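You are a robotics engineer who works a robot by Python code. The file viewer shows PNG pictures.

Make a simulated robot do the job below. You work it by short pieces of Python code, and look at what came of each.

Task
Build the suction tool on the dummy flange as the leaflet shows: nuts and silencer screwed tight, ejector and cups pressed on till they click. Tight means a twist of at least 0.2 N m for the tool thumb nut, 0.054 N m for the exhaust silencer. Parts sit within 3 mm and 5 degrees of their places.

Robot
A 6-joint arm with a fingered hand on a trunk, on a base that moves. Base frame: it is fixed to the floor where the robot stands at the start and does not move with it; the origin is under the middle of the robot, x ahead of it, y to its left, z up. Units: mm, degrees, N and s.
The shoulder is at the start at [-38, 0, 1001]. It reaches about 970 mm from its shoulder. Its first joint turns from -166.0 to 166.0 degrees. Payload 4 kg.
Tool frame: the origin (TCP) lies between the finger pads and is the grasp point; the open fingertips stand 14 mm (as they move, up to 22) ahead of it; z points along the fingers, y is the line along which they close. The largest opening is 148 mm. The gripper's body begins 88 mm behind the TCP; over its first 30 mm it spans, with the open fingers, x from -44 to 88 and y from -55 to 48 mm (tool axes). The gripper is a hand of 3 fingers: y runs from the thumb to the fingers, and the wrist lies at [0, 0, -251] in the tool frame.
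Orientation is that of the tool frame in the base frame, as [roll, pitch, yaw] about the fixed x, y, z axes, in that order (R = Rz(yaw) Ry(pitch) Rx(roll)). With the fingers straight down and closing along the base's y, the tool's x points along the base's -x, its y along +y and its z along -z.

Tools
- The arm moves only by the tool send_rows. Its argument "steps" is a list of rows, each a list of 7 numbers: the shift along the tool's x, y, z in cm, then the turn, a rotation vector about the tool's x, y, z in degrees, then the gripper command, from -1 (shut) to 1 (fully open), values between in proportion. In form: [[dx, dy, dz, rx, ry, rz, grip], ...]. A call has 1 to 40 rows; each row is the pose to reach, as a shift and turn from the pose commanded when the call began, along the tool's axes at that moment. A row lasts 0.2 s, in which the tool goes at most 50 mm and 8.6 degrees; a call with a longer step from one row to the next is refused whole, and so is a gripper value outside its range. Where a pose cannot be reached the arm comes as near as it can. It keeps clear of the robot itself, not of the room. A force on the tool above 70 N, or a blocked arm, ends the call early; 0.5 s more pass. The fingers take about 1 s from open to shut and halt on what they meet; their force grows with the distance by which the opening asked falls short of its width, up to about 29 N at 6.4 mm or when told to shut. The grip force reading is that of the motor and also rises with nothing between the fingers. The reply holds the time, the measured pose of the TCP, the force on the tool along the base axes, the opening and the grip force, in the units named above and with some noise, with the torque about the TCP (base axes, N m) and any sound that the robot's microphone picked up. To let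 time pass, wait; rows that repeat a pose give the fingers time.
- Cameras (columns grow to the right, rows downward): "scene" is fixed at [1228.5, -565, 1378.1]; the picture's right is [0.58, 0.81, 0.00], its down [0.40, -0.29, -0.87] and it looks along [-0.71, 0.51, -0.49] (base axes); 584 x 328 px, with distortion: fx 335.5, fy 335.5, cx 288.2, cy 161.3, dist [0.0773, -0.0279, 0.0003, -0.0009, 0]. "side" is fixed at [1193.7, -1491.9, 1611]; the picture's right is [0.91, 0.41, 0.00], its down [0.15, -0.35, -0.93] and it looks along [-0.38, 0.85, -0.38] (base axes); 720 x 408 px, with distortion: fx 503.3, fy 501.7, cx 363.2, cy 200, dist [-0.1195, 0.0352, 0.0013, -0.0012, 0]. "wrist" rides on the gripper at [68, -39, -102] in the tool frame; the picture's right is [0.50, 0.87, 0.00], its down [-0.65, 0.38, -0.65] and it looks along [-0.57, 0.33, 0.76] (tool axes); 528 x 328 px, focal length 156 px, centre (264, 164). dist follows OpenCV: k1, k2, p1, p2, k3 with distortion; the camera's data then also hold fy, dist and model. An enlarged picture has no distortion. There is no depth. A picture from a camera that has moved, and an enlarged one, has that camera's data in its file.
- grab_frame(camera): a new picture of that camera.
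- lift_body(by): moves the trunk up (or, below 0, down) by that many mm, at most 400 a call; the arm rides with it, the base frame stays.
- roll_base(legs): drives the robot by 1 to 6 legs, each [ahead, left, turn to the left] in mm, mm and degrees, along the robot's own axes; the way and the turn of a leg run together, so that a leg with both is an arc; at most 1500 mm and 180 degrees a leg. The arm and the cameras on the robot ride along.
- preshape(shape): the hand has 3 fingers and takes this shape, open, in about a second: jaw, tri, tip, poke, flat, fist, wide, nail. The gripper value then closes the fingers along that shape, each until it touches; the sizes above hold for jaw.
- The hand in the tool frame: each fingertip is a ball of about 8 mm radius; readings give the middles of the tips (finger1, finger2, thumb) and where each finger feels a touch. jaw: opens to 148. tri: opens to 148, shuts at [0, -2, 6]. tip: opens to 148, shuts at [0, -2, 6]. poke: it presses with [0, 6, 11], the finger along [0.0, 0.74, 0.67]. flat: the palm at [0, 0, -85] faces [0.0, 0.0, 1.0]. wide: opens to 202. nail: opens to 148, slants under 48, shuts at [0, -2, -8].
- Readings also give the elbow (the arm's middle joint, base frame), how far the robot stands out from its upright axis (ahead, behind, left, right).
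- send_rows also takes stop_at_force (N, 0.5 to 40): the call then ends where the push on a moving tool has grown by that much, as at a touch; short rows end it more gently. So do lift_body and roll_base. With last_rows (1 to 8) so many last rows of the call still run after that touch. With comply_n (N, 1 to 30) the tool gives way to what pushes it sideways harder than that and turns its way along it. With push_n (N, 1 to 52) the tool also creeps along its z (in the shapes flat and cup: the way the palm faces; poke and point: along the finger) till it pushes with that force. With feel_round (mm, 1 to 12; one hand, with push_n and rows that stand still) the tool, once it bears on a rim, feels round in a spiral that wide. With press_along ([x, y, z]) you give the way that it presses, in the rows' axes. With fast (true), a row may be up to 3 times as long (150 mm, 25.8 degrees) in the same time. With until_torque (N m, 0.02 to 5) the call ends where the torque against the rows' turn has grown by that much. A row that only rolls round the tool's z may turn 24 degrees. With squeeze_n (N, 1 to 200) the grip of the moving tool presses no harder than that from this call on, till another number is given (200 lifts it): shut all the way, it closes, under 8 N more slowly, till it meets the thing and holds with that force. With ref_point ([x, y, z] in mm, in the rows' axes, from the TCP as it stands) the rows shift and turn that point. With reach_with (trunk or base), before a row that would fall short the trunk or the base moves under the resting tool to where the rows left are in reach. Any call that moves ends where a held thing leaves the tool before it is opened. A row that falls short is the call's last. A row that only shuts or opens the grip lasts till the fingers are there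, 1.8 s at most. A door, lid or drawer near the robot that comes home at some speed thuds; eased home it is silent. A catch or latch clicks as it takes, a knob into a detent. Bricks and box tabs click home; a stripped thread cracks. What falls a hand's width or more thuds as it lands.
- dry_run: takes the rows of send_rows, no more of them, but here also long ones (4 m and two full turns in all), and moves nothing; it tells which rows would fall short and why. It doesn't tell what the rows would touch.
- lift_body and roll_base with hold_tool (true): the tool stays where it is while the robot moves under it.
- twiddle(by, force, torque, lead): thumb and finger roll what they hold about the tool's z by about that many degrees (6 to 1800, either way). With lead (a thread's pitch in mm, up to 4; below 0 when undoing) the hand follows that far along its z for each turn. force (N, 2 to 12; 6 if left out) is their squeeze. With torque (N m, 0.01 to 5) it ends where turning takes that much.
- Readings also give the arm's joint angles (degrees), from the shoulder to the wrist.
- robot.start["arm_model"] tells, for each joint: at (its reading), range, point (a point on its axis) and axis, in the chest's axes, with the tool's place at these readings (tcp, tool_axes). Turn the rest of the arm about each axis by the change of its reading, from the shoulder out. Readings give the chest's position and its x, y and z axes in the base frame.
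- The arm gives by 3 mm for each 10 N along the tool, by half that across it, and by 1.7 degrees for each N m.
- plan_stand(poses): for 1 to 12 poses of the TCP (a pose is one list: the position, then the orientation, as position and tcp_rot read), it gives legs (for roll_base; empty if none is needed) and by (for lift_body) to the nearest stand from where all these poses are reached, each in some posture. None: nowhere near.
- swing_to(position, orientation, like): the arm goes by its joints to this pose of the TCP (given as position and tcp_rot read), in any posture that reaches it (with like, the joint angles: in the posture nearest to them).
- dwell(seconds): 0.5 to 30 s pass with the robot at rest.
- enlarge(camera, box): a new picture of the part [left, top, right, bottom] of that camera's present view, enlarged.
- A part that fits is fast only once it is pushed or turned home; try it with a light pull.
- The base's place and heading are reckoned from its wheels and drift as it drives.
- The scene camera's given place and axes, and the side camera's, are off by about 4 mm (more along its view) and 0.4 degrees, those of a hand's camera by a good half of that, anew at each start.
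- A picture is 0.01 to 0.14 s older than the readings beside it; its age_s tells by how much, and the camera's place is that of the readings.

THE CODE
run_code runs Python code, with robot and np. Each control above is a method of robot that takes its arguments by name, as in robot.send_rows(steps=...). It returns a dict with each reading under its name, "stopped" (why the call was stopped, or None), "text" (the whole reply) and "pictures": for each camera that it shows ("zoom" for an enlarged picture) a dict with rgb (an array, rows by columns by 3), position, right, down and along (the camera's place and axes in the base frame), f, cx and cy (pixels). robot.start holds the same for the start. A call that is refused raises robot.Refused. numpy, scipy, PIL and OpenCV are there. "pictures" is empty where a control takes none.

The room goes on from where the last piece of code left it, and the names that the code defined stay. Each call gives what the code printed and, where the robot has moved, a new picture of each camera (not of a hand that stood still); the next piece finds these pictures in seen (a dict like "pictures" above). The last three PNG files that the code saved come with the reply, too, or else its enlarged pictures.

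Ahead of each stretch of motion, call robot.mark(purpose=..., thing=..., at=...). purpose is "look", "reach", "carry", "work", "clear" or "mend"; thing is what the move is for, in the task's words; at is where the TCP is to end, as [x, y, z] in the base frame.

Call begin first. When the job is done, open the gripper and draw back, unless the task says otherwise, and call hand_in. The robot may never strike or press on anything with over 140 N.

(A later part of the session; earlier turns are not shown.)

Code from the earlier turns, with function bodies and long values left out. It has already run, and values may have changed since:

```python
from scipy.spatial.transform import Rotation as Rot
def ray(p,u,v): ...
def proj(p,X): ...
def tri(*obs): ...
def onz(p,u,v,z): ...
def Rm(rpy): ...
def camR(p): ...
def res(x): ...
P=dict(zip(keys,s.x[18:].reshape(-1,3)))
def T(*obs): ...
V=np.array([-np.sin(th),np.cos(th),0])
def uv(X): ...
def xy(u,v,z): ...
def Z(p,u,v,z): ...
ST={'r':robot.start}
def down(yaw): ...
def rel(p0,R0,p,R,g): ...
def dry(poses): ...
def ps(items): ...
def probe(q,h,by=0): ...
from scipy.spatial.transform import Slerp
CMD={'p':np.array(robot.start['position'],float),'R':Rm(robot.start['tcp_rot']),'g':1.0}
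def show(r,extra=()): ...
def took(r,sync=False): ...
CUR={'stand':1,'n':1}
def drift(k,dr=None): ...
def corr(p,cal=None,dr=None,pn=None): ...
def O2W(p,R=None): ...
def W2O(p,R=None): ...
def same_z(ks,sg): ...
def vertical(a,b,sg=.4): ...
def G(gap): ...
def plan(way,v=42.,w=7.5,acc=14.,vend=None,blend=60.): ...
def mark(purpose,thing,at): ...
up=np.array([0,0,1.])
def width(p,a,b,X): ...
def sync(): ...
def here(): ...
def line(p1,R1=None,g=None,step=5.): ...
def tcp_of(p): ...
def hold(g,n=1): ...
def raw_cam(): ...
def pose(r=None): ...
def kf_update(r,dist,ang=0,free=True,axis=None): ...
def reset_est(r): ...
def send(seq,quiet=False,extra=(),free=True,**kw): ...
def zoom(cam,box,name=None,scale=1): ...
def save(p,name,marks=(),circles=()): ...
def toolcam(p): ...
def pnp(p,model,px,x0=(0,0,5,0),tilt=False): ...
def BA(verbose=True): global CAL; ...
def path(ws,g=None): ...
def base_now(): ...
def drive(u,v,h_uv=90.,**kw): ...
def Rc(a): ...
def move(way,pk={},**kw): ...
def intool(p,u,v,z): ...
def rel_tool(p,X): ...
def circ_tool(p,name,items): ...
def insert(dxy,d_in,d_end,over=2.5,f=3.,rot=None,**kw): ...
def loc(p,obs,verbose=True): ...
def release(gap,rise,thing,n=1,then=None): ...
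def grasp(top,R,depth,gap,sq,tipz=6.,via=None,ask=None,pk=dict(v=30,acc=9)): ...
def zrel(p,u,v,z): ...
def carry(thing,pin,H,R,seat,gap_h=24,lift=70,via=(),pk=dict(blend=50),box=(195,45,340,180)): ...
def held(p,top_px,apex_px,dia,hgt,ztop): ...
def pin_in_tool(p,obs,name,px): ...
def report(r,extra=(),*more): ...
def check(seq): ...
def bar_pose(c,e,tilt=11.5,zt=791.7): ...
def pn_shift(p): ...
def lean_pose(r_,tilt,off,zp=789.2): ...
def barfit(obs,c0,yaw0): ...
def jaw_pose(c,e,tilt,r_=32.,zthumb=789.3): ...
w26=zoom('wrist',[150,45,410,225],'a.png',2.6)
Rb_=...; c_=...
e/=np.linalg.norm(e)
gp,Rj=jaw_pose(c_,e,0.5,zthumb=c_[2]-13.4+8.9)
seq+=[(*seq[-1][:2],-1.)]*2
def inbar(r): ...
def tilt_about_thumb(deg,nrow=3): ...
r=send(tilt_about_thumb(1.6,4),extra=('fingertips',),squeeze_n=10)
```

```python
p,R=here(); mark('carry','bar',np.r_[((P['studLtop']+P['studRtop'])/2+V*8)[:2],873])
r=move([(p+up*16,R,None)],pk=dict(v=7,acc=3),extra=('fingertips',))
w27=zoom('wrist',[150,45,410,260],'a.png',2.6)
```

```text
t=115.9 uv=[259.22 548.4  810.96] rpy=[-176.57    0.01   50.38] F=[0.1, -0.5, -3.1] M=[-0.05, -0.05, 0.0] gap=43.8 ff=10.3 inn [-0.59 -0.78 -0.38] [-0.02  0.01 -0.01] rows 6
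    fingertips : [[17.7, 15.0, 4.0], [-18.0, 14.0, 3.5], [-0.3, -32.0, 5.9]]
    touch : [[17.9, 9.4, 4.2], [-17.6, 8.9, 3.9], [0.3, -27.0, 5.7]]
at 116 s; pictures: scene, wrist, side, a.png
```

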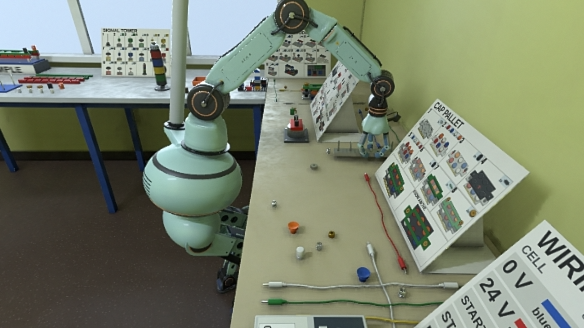

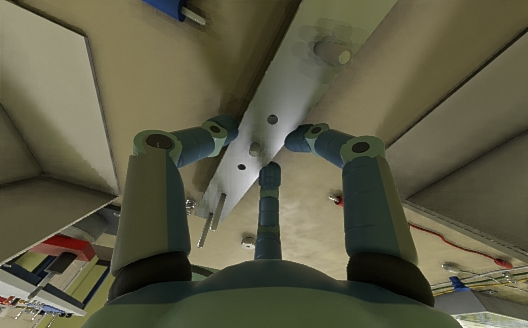

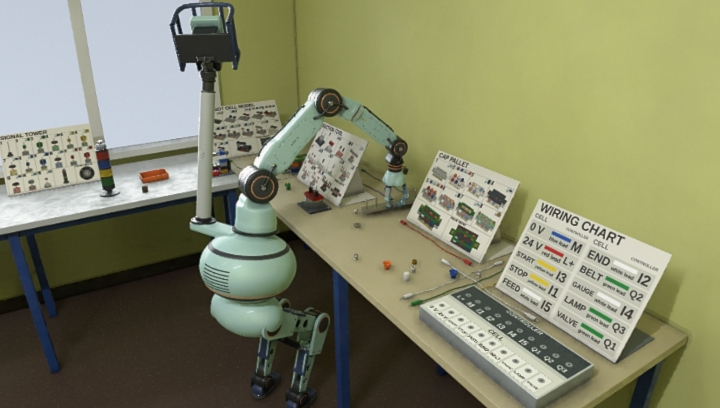

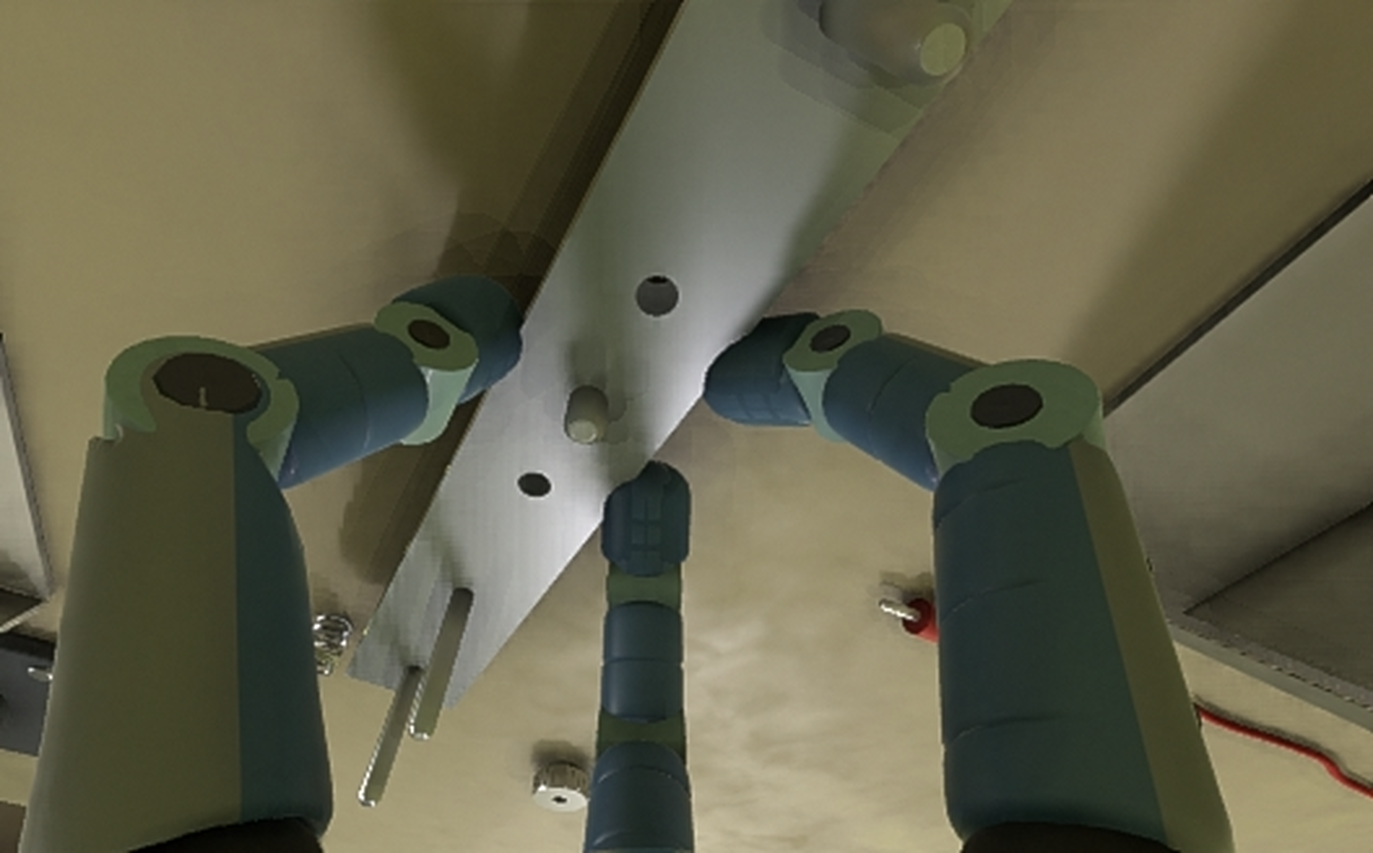

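```python
c_,Rb_=barfit([(w27,dict(hp=(657,296),hm=(534,485),nip=(585,430),s3=(943,49),s2=(420,734),s1=(368,800),cmL=(349,675),cmR=(449,707),s2b=(461,597)))],xy(251,549,809),50)
inbar(r)
p,R=here(); cT=R.T@(c_-p); RT=R.T@Rb_
def for_bar(c,a):
    Rw=Rot.from_euler('z',a-34.6,degrees=True).as_matrix(); R=Rw@RT.T; return c-R@cT,R,None
sc=(P['studLtop']+P['studRtop'])/2; d=uv(P['studLtop']-P['studRtop']); fa=np.degrees(np.arctan2(d[1],d[0]))%360; print(uv(sc),fa)
u0,v0,z0=uv(c_)
way=[for_bar(xy(u0,v0-10,880),86),for_bar(xy(255,420,935),100),for_bar(xy(230,310,955),160),for_bar(sc+up*72,fa),for_bar(sc+up*34,fa)]
r=move(way,pk=dict(v=30,w=5.5,acc=6,blend=45),extra=('fingertips','joint angles'))
w28=zoom('wrist',[150,20,410,260],'a.png',2.8)
b=zoom('side',[280,160,350,215],'b.png',1.8)
c=zoom('scene',[270,85,325,135],'c.png',2)
```

```text
bar [249.65 549.15 811.14] roll,pitch,yaw(uv) [ 0.14 -1.34 85.29] rms 1.9
[[17.5, -24.4, -5.4], [-18.1, -23.3, -4.0], [-0.2, 22.7, -4.2]]
[ 57.27 284.69 885.83] 179.71291762919302
t=122.2 uv=[ 57.37 294.38 918.53] rpy=[-176.69    1.25  144.83] F=[0.1, -0.7, -2.7] M=[0.01, -0.03, 0.02] gap=43.0 ff=10.3 inn [ 0.22  0.04 -2.  ] [0.05 0.13 0.04] rows 30
    fingertips : [[16.9, 13.6, 3.9], [-16.7, 15.7, 3.3], [-0.3, -32.0, 5.9]]
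    touch : [[17.4, 9.1, 4.6], [-16.8, 9.0, 2.9], [0.1, -27.1, 5.4]]
    joint angles : [-1.9, -3.6, 0.0, 123.3, 0.3, 52.5, 31.0]
at 122 s; pictures: scene, wrist, side, a.png, b.png, c.png
```

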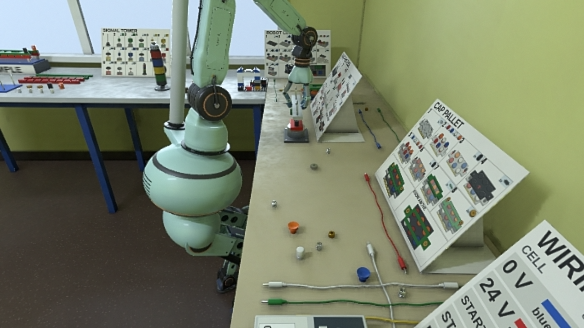

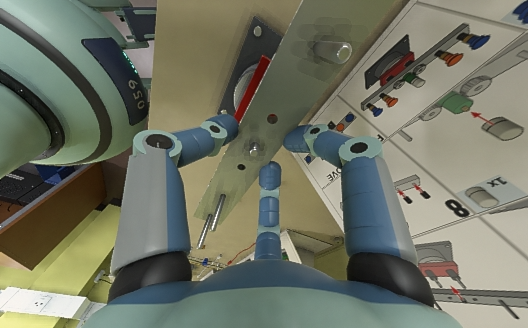

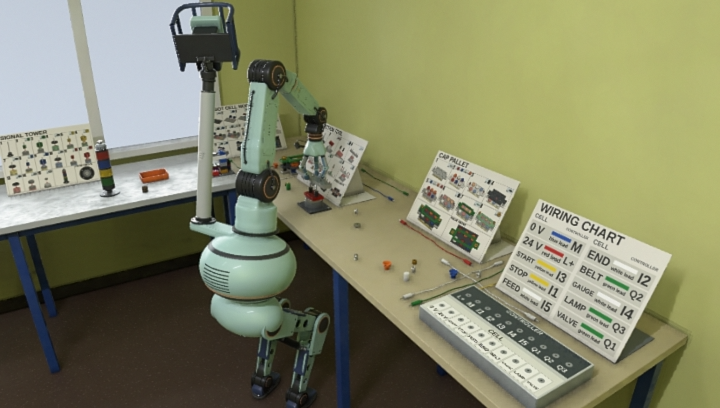

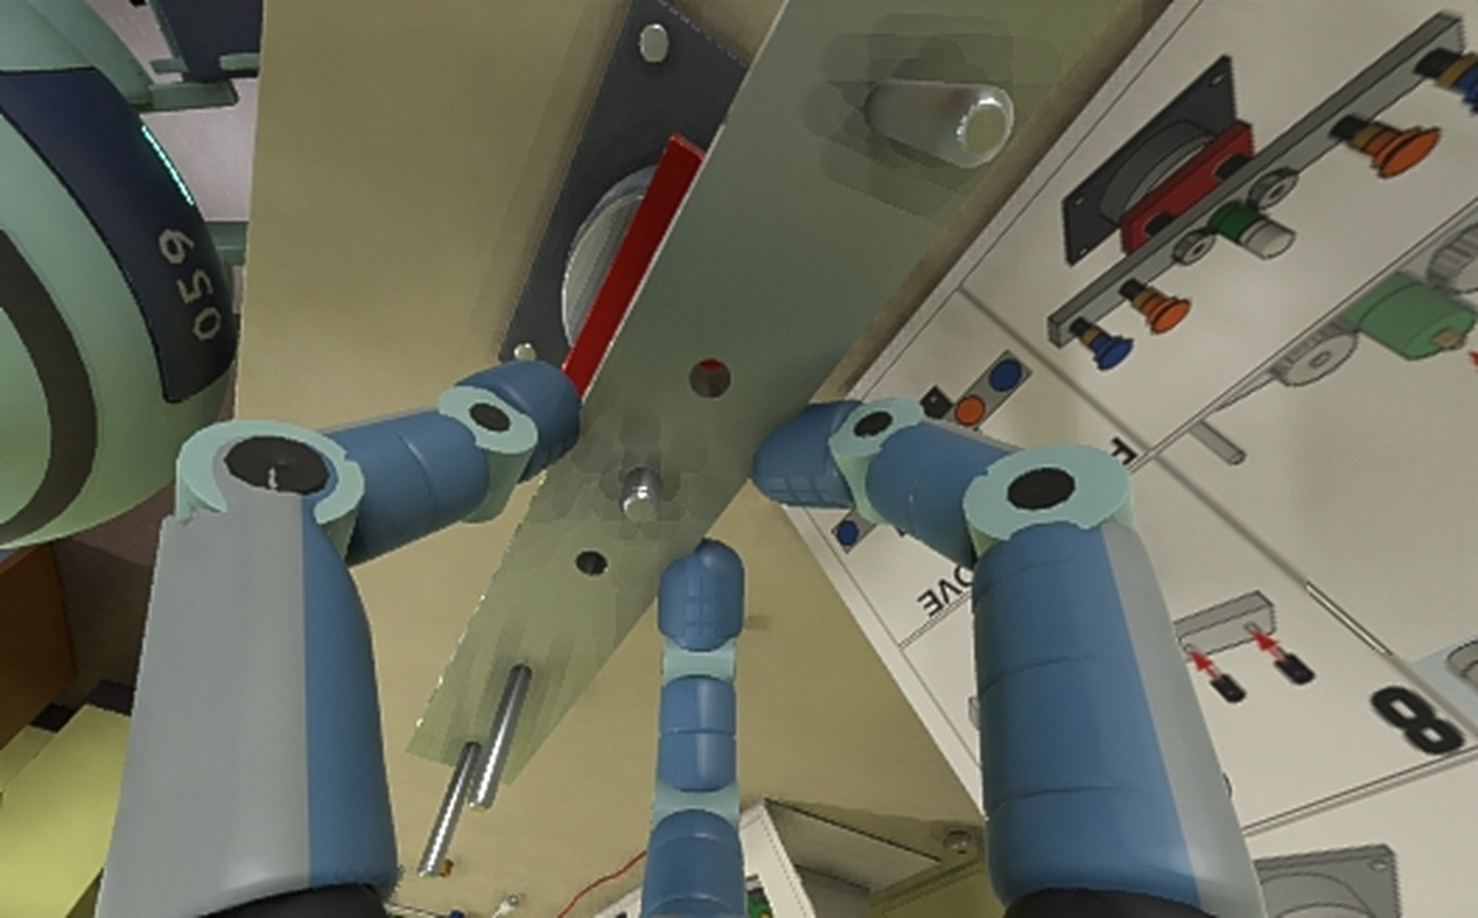

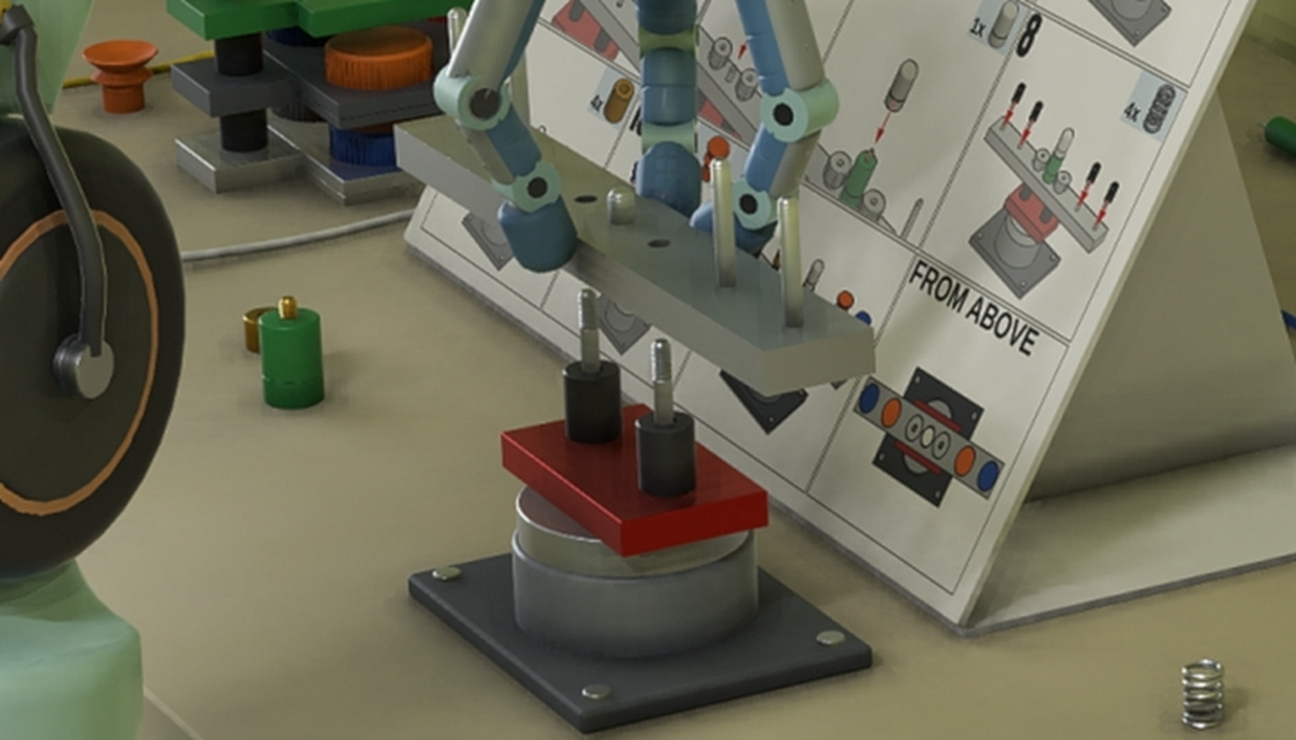

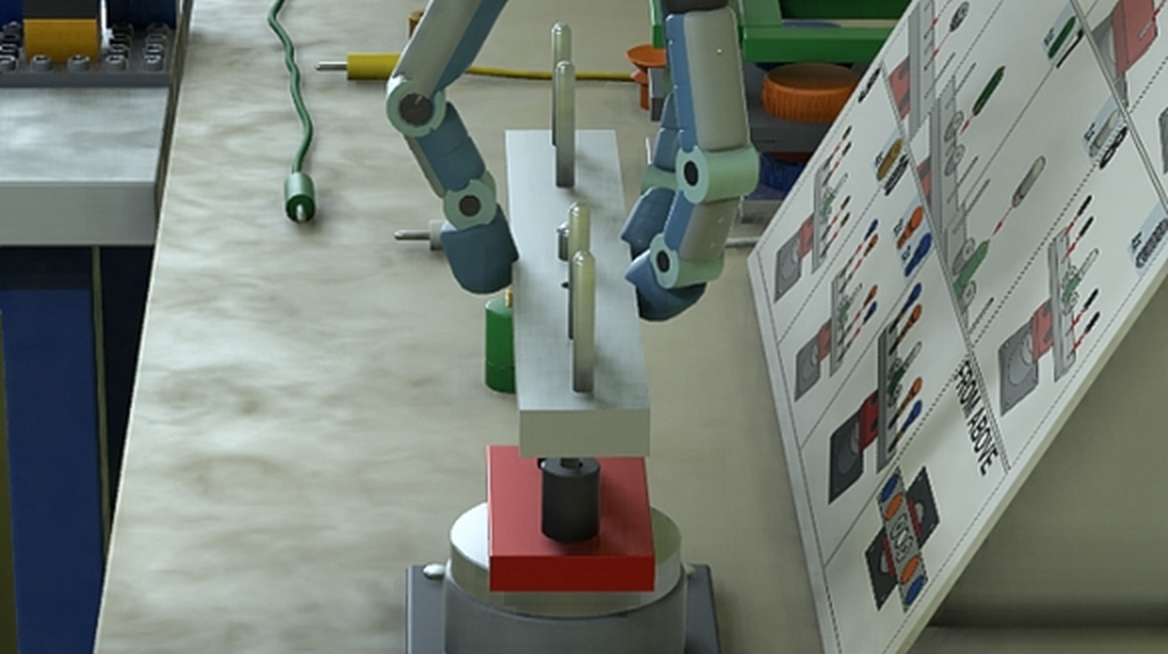

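```python
print(proj(corr(b),P['studLtop']),proj(corr(b),P['studRtop']),proj(corr(b),P['boltNR']),proj(corr(b),P['boltFR']),proj(corr(c),P['boltNL']))
oc=dict(cpL=(505,131),cpR=(616,130),cmL=(519,409),cmR=(650,408),s4=(561,26),s3=(564,63),s2=(579,205),s1=(583,254))
ob=dict(hp=(585,199),hm=(658,243),nip=(620,193),s2=(720,162),s1=(788,199),cmL=(765,349),cmR=(874,329),cpL=(394,124))
ow=dict(hp=(710,378),hm=(591,563),nip=(640,506),s3=(984,129),s2=(481,804),s1=(427,872),cmL=(406,749),cmR=(513,784),s2b=(522,672))
cf,Rf_=barfit([(c,oc),(b,ob)],sc+up*34,145)
cw,Rw_=barfit([(w28,ow)],sc+up*34,145)
t28,R28=loc(w28,dict(boltNL=(653,43),boltNR=(525,353)))
print(uv(sc))
```

```text
[585.78 290.14] [659.56 340.06] [595.53 689.07] [829.05 635.37] [435.4  570.24]
bar [ 59.01 285.39 917.18] roll,pitch,yaw(uv) [ -0.23   1.51 179.58] rms 0.62
bar [ 57.26 284.54 917.99] roll,pitch,yaw(uv) [ -0.25   0.94 179.63] rms 0.95
loc: true-est [0.39 0.55 1.91] rot [-0.01  0.01 -0.01] res 0.4
[ 57.27 284.69 885.83]
at 122 s; pictures: none, as the robot has not moved
```

```python
p,R=here(); A=Rot.from_rotvec(Rw_[:,1]*np.radians(-1.2)).as_matrix()
p1=cw+A@(p-cw)+xy(-.2,-.55,0)
d=W2O(p1)-CMD['p']; Rn=W2O(p1,A@R)[1]
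print(CMD['R'].T@d)
dt=CMD['R'].T@np.r_[d[:2],0]
r=insert(dt[:2],18.3,45.3,over=3.5,f=4.5,rot=Rn)
b=zoom('side',[280,170,350,215],'b.png',1.8)
```

```text
[ 0.18 -0.55  0.03]
t=125.7 uv=[ 57.31 293.9  875.27] rpy=[-176.73    0.31  144.74] F=[-0.8, -0.5, -0.9] M=[0.03, 0.0, 0.02] gap=43.4 ff=10.1 inn [-0.94  0.36  0.27] [-0.    0.11  0.04] rows 15
    STOP stopped in row 15: the force on the tool changed by as much as was asked; the commanded po
    fingertips : [[16.6, 14.2, 3.0], [-16.7, 15.7, 3.3], [-0.3, -32.0, 5.9]]
    touch : [[16.0, 8.4, 3.7], [-16.7, 9.2, 2.4], [0.2, -27.3, 5.8]]
    went down 43.26146987608183 expected 45.3
at 126 s; pictures: scene, wrist, side, b.png
```

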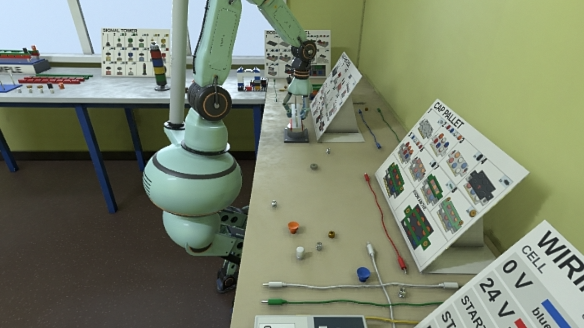

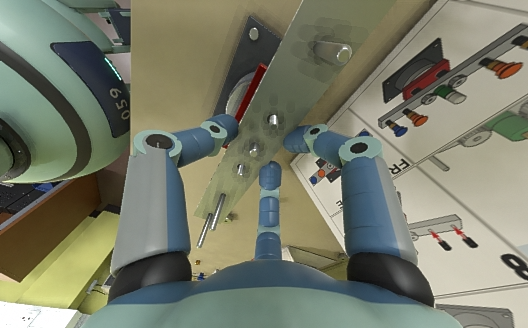

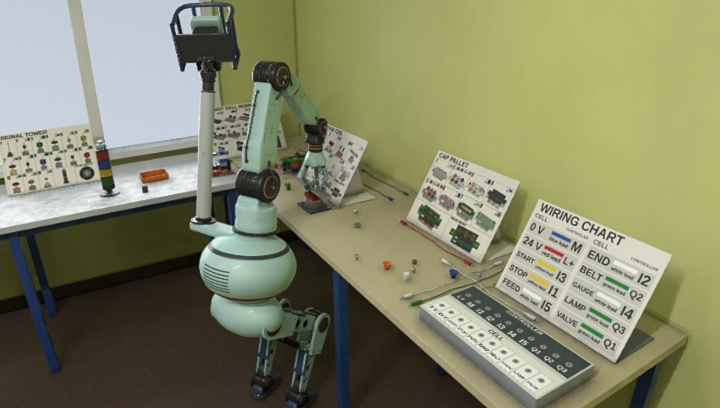

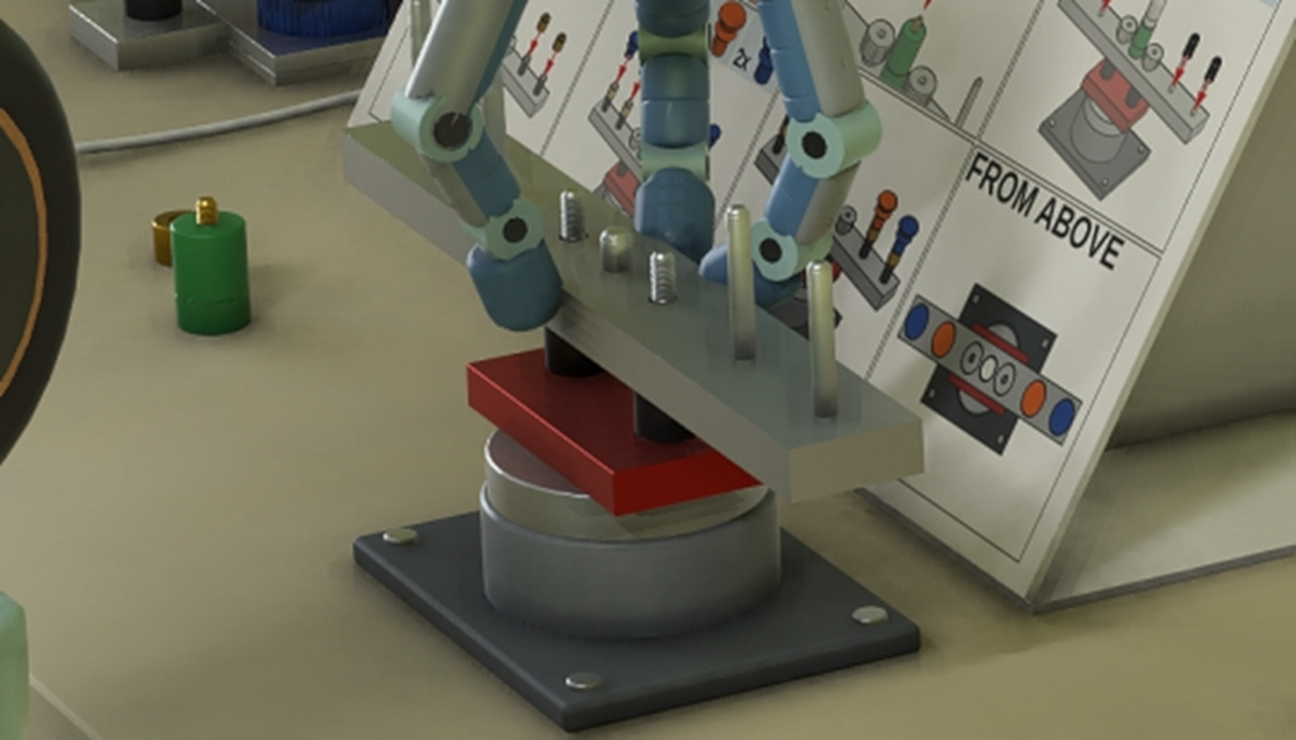

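```python
p,R=here(); mark('clear','bar',p+up*70)
r=send(hold(G(60),2),quiet=True,squeeze_n=200)
r=move([(p+up*68,R,G(60))])
w29=zoom('wrist',[150,10,410,260],'b.png',2.8)
na=P['nutA']; R285=Rc(285)
mark('reach','thumb nut',na)
r=move([(xy(200,310,945),Rc(255),G(48)),(np.r_[na[:2],880],R285,G(40)),(np.r_[na[:2],828],R285,G(38))],pk=dict(blend=35),extra=('fingertips','joint angles'))
w30=zoom('wrist',[215,90,315,160],'a.png',2.0)
s30=zoom('scene',[290,130,345,180],'c.png',1.8)
```

```text
t=128.1 uv=[ 57.49 293.21 943.33] rpy=[-176.74    0.32  144.74] F=[0.9, -0.3, 0.4] M=[0.03, -0.03, 0.02] gap=59.9 ff=0.0 inn [-0.63 -1.76  0.16] [-0.01 -0.04  0.01] rows 5
t=131.6 uv=[323.05 338.02 827.04] rpy=[-179.83   -0.32 -139.6 ] F=[-0.4, 0.8, -0.1] M=[-0.01, 0.01, -0.02] gap=37.8 ff=0.0 inn [ 0.14  0.65 -1.63] [-0.33  0.13  0.  ] rows 15
    fingertips : [[23.1, 13.4, 5.8], [-24.5, 14.3, 6.2], [-0.6, -26.6, 6.3]]
    joint angles : [44.0, 8.5, 0.0, 130.6, 13.9, 33.8, -101.4]
at 132 s; pictures: scene, wrist, side, b.png, a.png, c.png
```

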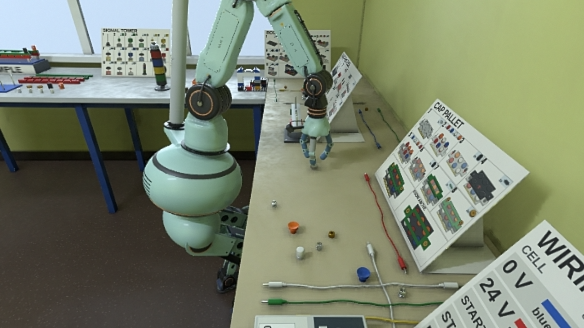

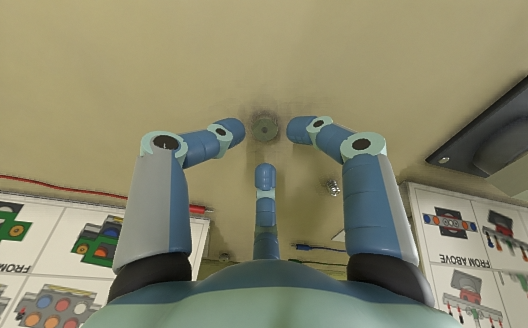

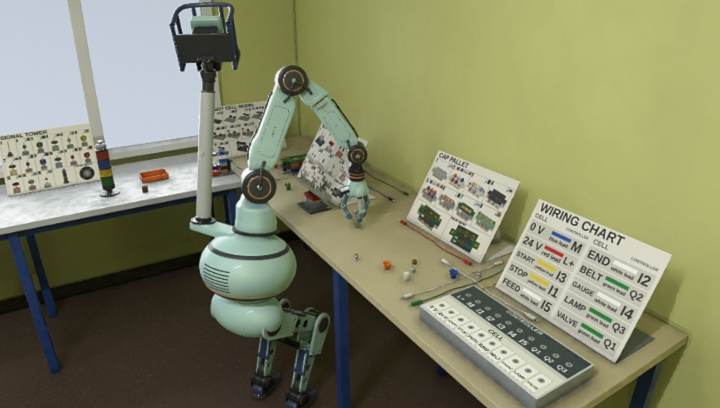

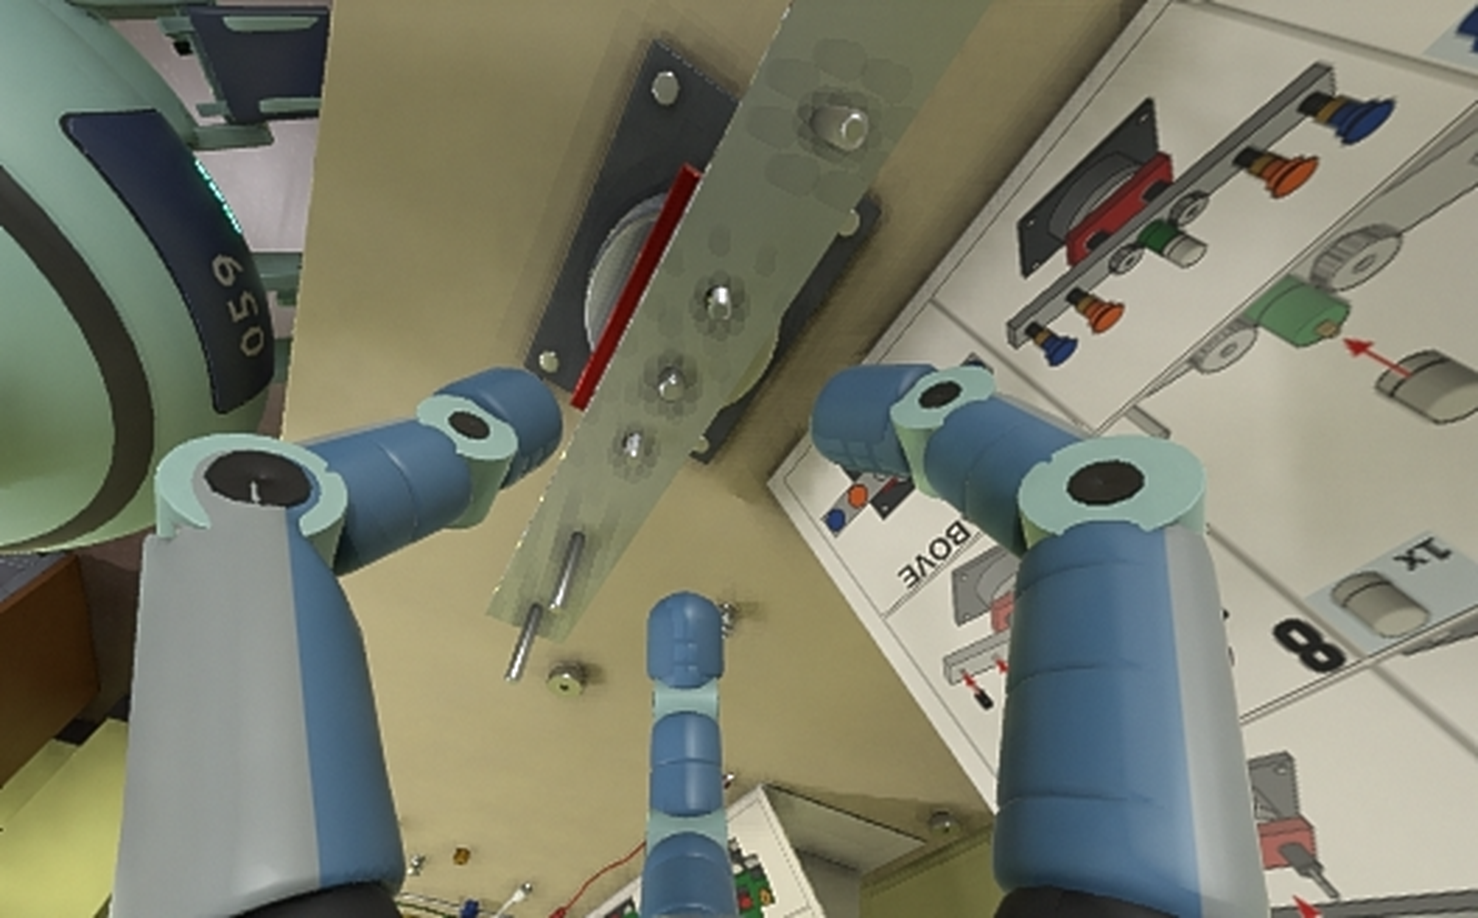

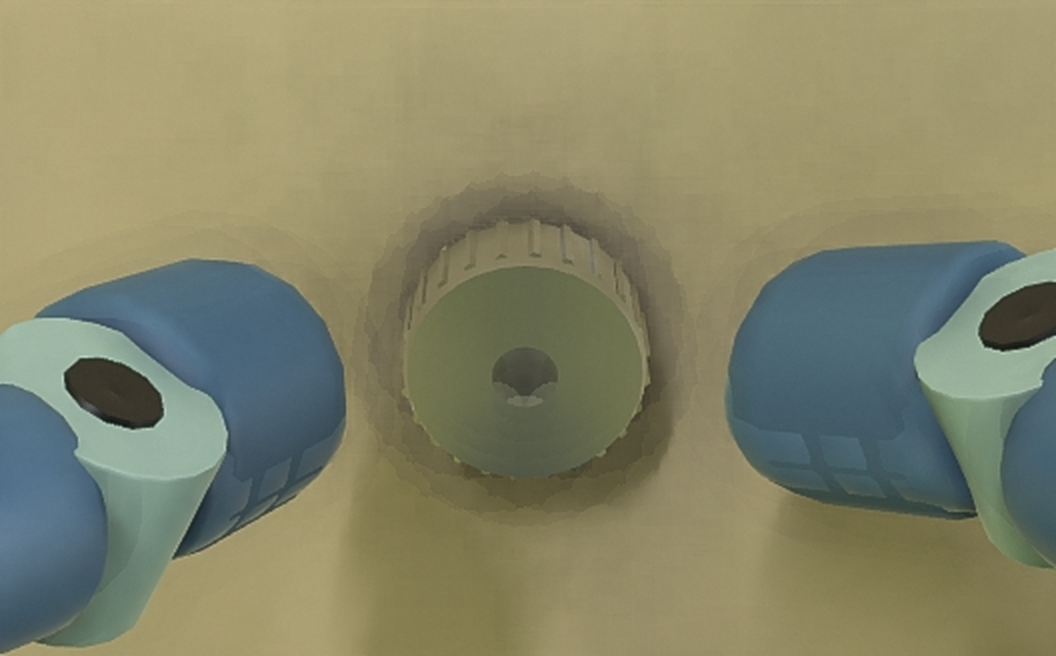

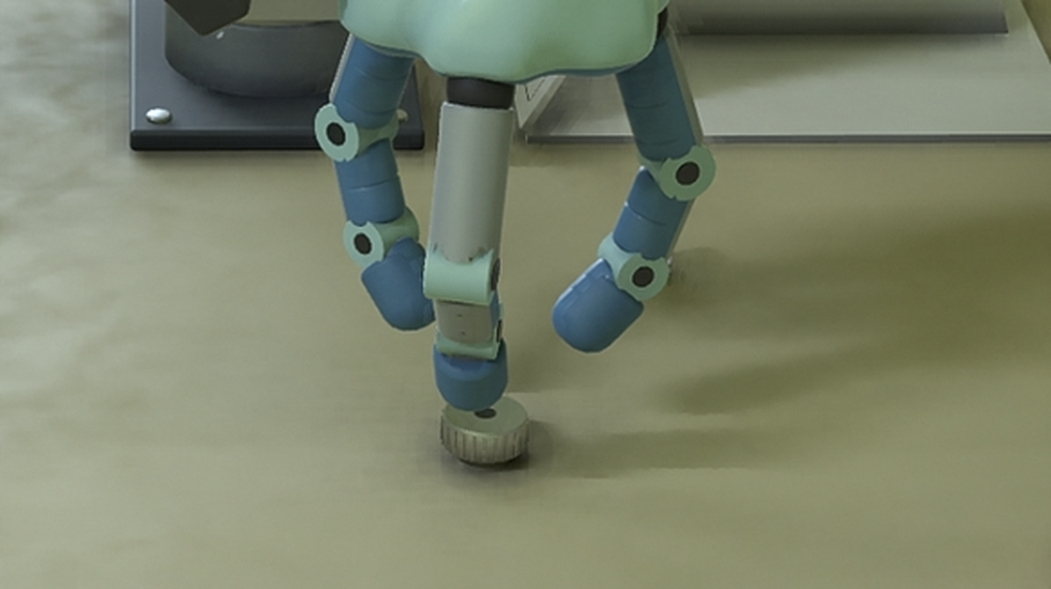

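```python
na=zrel(w30,525,377,793.6); print(uv(na),'dia',np.linalg.norm(zrel(w30,408,370,793.6)-zrel(w30,643,370,793.6)),'hole',np.linalg.norm(zrel(w30,492,377,793.6)-zrel(w30,558,377,793.6)))
def grasp(top,R,depth,gap,sq,tipz=6.,ask=None,pk=dict(v=25,acc=9)):
    gp=top-up*depth+up*tipz; p,_=here()
    seq=plan([(gp+up*min(20,.55*(p[2]-gp[2])),R,G(gap)),(gp,R,G(gap))],**pk)
    p_,R_,_=seq[-1]; g=-1. if ask is None else G(ask)
    seq+=[(p_,R_,g),(p_,R_,g)]
    return send(seq,extra=('fingertips',),squeeze_n=sq)
r=grasp(na,R285,4.3,30,7.5)
p,R=here(); H=p[2]-780.2
if all(t is not None for t in r.get('touch',[None])):
    w31=carry('thumb nut',P['studRtop'],H,R285,873,gap_h=27,lift=120,box=(205,50,335,175))
```

```text
[323.86 337.32 793.6 ] dia 23.886336864608023 hole 6.73187489282295
t=134.1 uv=[323.79 337.51 795.29] rpy=[-179.96    0.14 -139.58] F=[0.6, 0.6, 0.5] M=[0.02, 0.02, -0.02] gap=21.1 ff=7.2 inn [ 0.13  0.49 -0.02] [ 0.12 -0.24  0.03] rows 7
    mean force : [-0.06, -0.41, 0.74]
    fingertips : [[16.6, 9.4, 5.6], [-15.0, 9.5, 6.6], [-0.3, -17.7, 5.3]]
    touch : [[11.3, 6.5, 5.6], [-11.3, 5.4, 6.1], [0.9, -12.4, 5.8]]
t=137.4 uv=[ 84.04 283.86 929.33] rpy=[ 179.89   -0.09 -139.67] F=[0.2, -0.5, -1.1] M=[0.0, 0.04, -0.01] gap=20.6 ff=7.5 inn [ 0.42 -1.75  2.41] [ 0.04  0.19 -0.09] rows 14
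    fingertips : [[16.6, 9.4, 5.6], [-16.1, 8.8, 6.4], [-0.3, -17.7, 5.3]]
    touch : [[10.7, 5.1, 6.2], [-11.2, 5.8, 6.1], [1.0, -11.8, 6.4]]
    joint angles : [1.2, -10.1, 0.0, 128.9, 0.6, 49.8, -47.9]
at 137 s; pictures: scene, wrist, side, a.png
```

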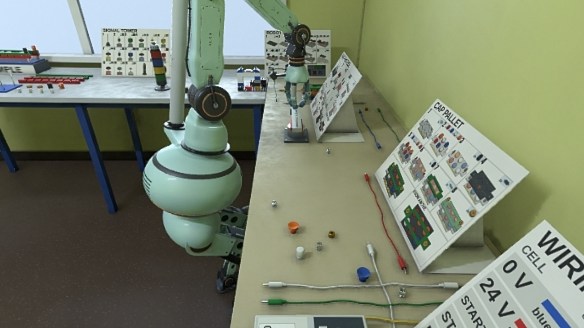

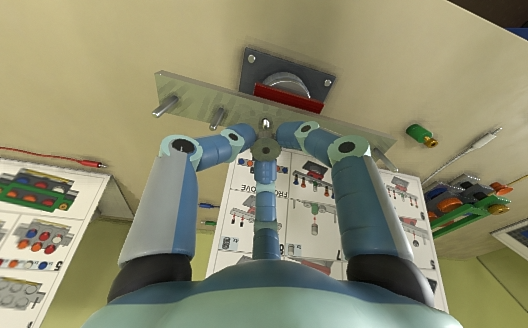

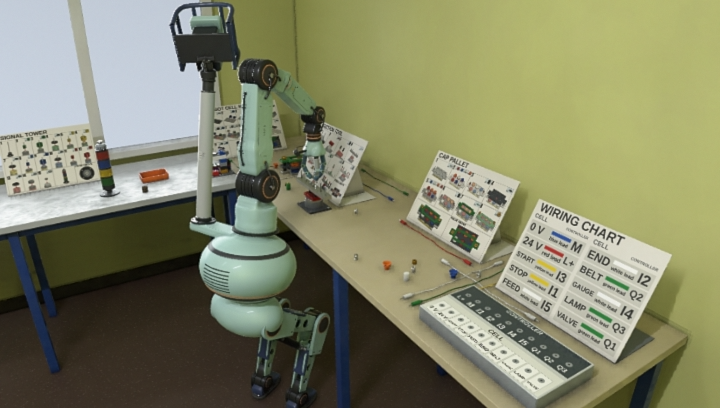

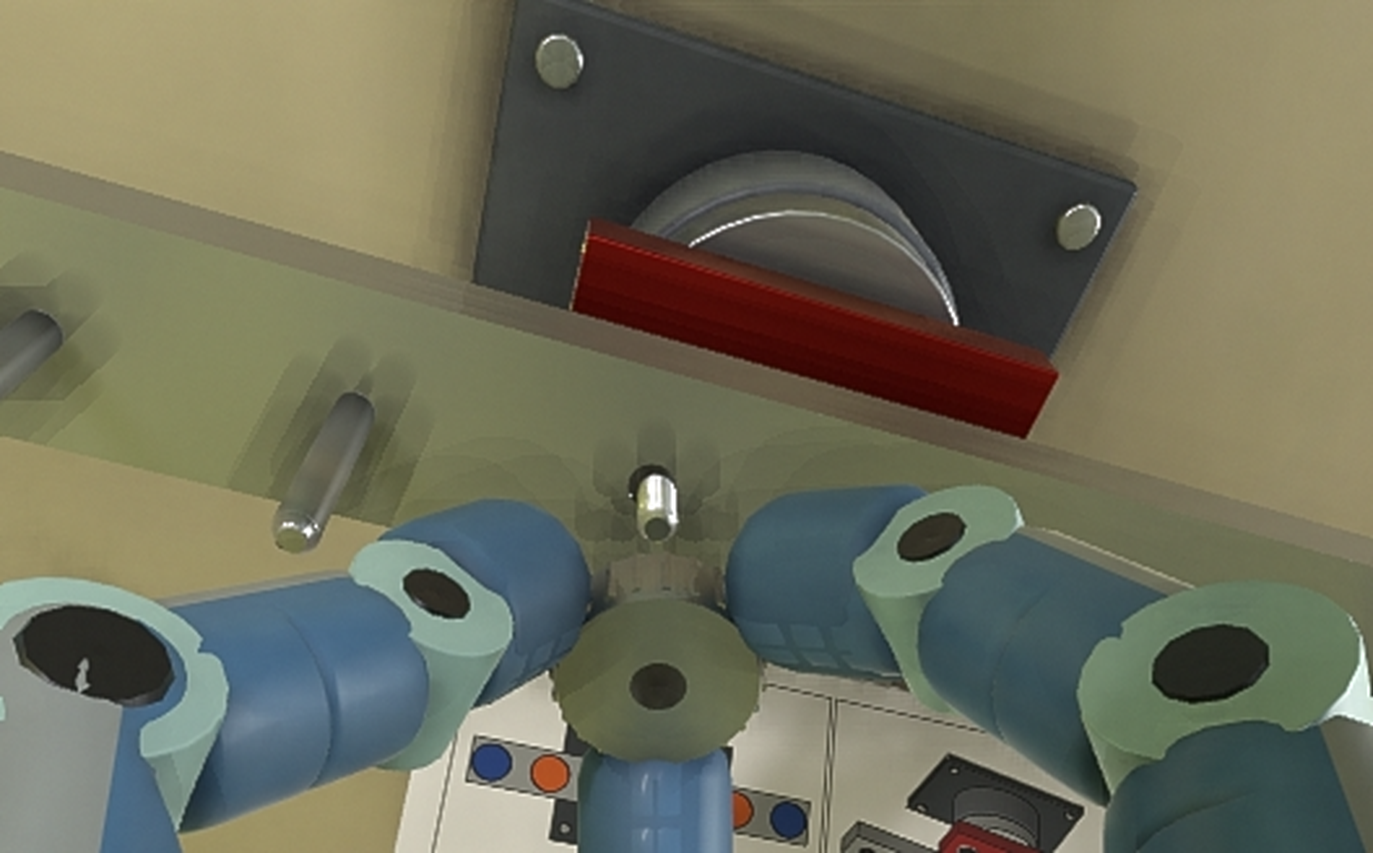

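```python
st=pin_in_tool(w31,dict(boltNR=(559,61),boltNL=(1079,227),studRtop=(656,528)),'studRtop',(656,528))
t_=intool(w31,659,686,H-13.4); print('nut hole',t_,'dia',np.linalg.norm(intool(w31,556,680,H-13.4)-intool(w31,759,680,H-13.4)))
def onplane(p,u,v,nrm,d0):
    o,d=ray(toolcam(p),u,v); return o+d*(d0-o@nrm)/(d@nrm)
print('distal',onplane(w31,436,593,np.array([1,0,0.]),8.5),'edge',onplane(w31,350,568,np.array([1,0,0.]),8.5),onplane(w31,512,625,np.array([1,0,0.]),8.5))
print('middle',onplane(w31,95,655,np.array([1,0,0.]),9.5),onplane(w31,225,700,np.array([1,0,0.]),9.5))
tt,RR=loc(w31,dict(boltNR=(559,61),boltNL=(1079,227),studRtop=(656,528)),False)
for z in (909,911,913):
    X=intool(w31,294,539,tt[2]-z); print(z,uv(tt+RR@X), uv(tt+RR@intool(w31,356,409,tt[2]-z+38.1)))
```

```text
loc: true-est [-0.59 -1.11  0.97] rot [ 0.02 -0.01 -0.  ] res 0.2
pin [-1.71  1.31 44.45] ray [-1.69  1.28 44.45]
nut hole [0.09 0.16 1.69] dia 23.85335789179804
distal [  8.5  -29.21 -13.57] edge [  8.5  -37.12 -15.81] [  8.5  -21.43 -13.04]
middle [  9.5  -50.21 -40.19] [  9.5  -41.59 -39.54]
909 [130.64 285.98 908.9 ] [130.56 284.53 870.8 ]
911 [130.22 284.74 910.9 ] [130.24 283.61 872.8 ]
913 [129.8  283.51 912.9 ] [129.92 282.69 874.81]
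at 137 s; pictures: none, as the robot has not moved
```

```python
Rn=W2O(np.zeros(3),Rc(280))[1]
def insert2(dxy,d_in,d_max,f=3.,rot=None,step=1.5,**kw):
    p0,R=CMD['p'].copy(),CMD['R']; s=R@np.array([dxy[0],dxy[1],0.]); s[2]=0
    R1=R if rot is None else rot; sl=Slerp([0,1],Rot.from_matrix([R,R1]))
    ds=list(np.linspace(0,d_in-2.5,max(2,int(np.ceil((d_in-2.5)/5)))+1)[1:]); n0=len(ds)
    ds+=list(np.arange(ds[-1]+step,d_max+.01,step))
    w=lambda i:min(1,(i+1)/max(1,n0-1))
    seq=[(p0+s*w(i)-up*d,sl([w(i)]).as_matrix()[0],CMD['g']) for i,d in enumerate(ds)]
    r=robot.send_rows(steps=[[float(x) for x in rel(p0,R,*q)] for q in seq],stop_at_force=f,**kw); took(r)
    CMD['p'],CMD['R']=seq[-1][0].copy(),seq[-1][1]
    e=kf_update(r,20,0,True,up if r['stopped'] else None); report(r,('fingertips',),'inn',*e)
    print('    went down',round(p0[2]-pose()[0][2],1),'tip of pin at',round(d_in,1)); return r
r=insert2((st-t_)[:2],st[2]-H,st[2]-H+13,rot=Rn)
s32=zoom('scene',[275,95,320,130],'a.png',2.0)
d32=zoom('side',[295,170,340,205],'b.png',1.6)
```

```text
t=139.7 uv=[ 83.3  286.19 900.83] rpy=[ 179.91    0.08 -144.63] F=[-0.8, 0.6, 2.3] M=[-0.02, 0.0, -0.02] gap=20.6 ff=7.6 inn [ 0.21  0.86 13.36] [ 0.28 -0.02 -0.08]
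    STOP stopped in row 9: the force on the tool changed by as much as was asked; the commanded pos
    fingertips : [[16.6, 9.4, 5.6], [-16.1, 8.8, 6.4], [-0.3, -17.7, 5.3]]
    touch : [[11.1, 6.3, 5.6], [-11.7, 6.0, 6.4], [1.3, -11.8, 6.6]]
    went down 28.5 tip of pin at 29.4
at 140 s; pictures: scene, wrist, side, a.png, b.png
```

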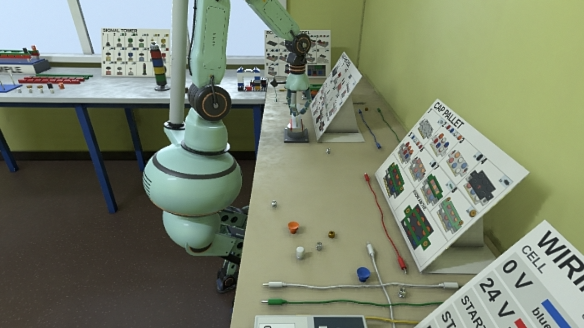

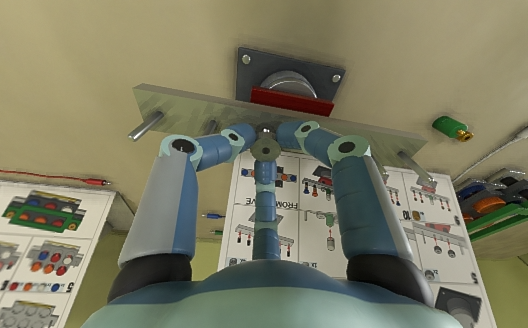

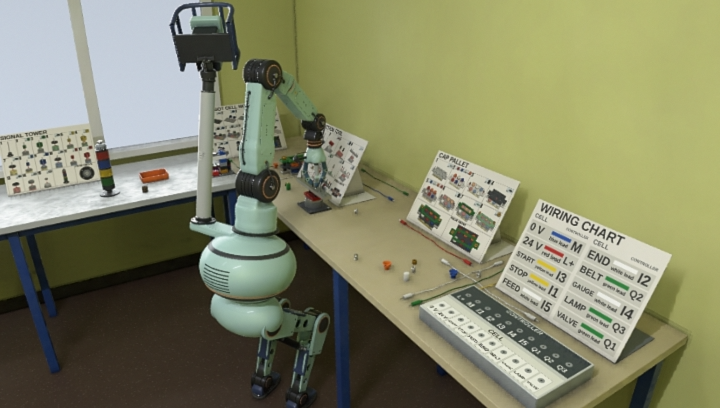

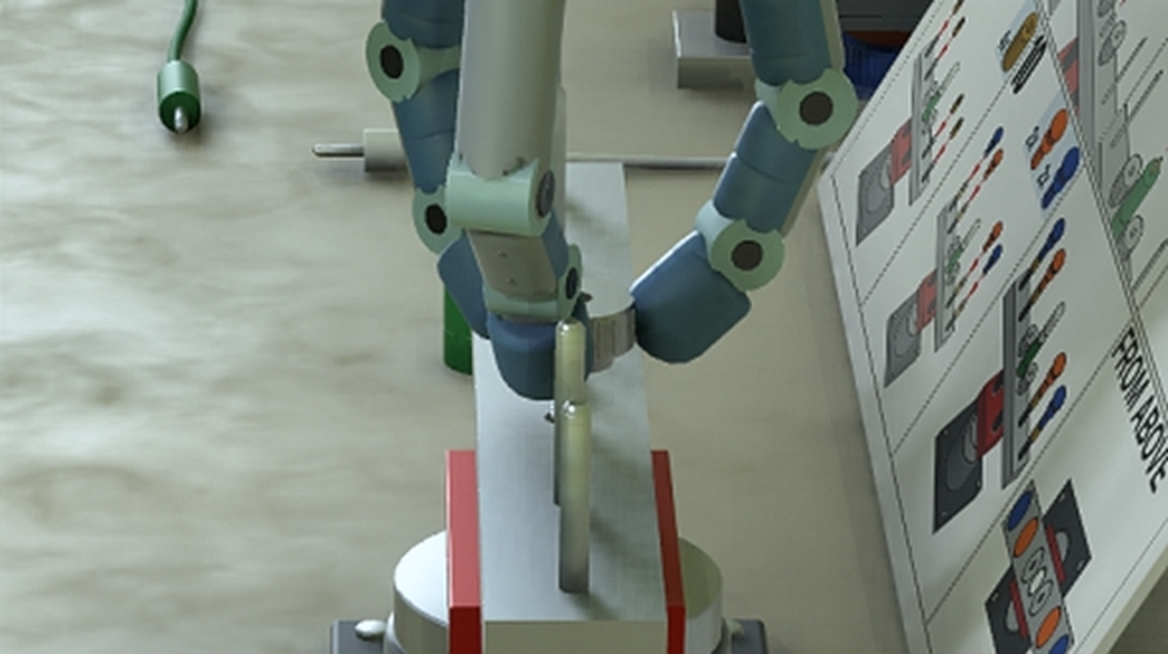

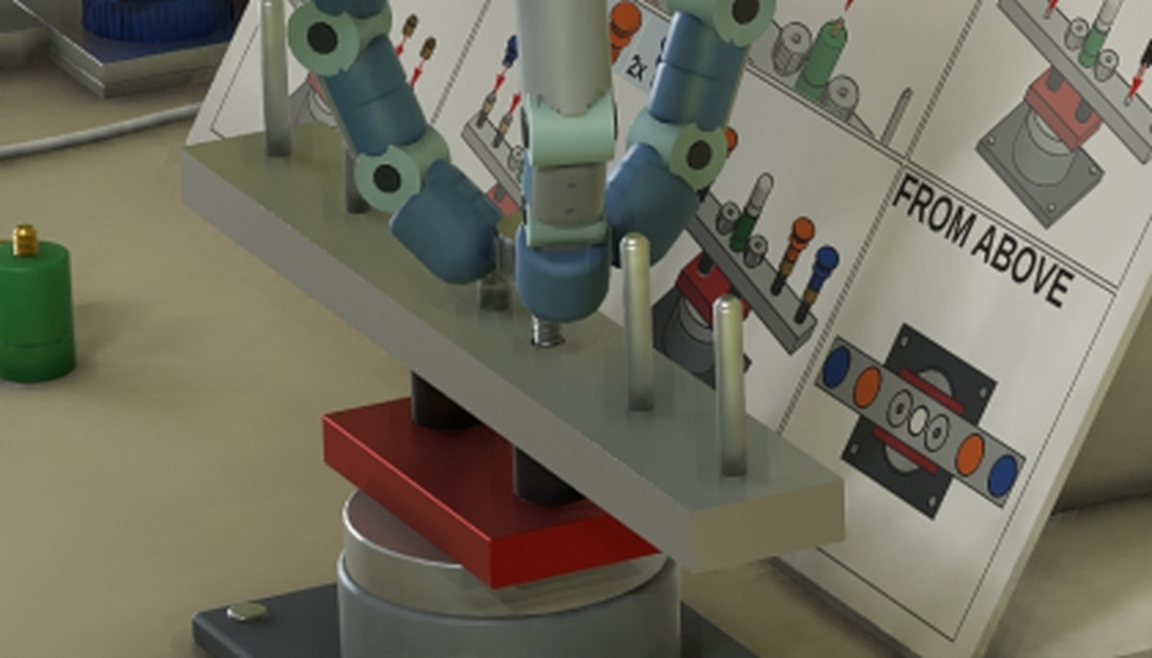

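```python
w32=zoom('wrist',[125,45,350,175],'a.png',2.8)
w32b=zoom('wrist',[240,115,292,165],None,2.0)
circ_tool(w32b,'b.png',[(t_,12),(t_,3.3),(t_+[0,0,13.4+12.8],3),(t_+[0,0,13.4+12.8],3.75)])
```

```text
at 140 s; pictures: a.png, b.png
```

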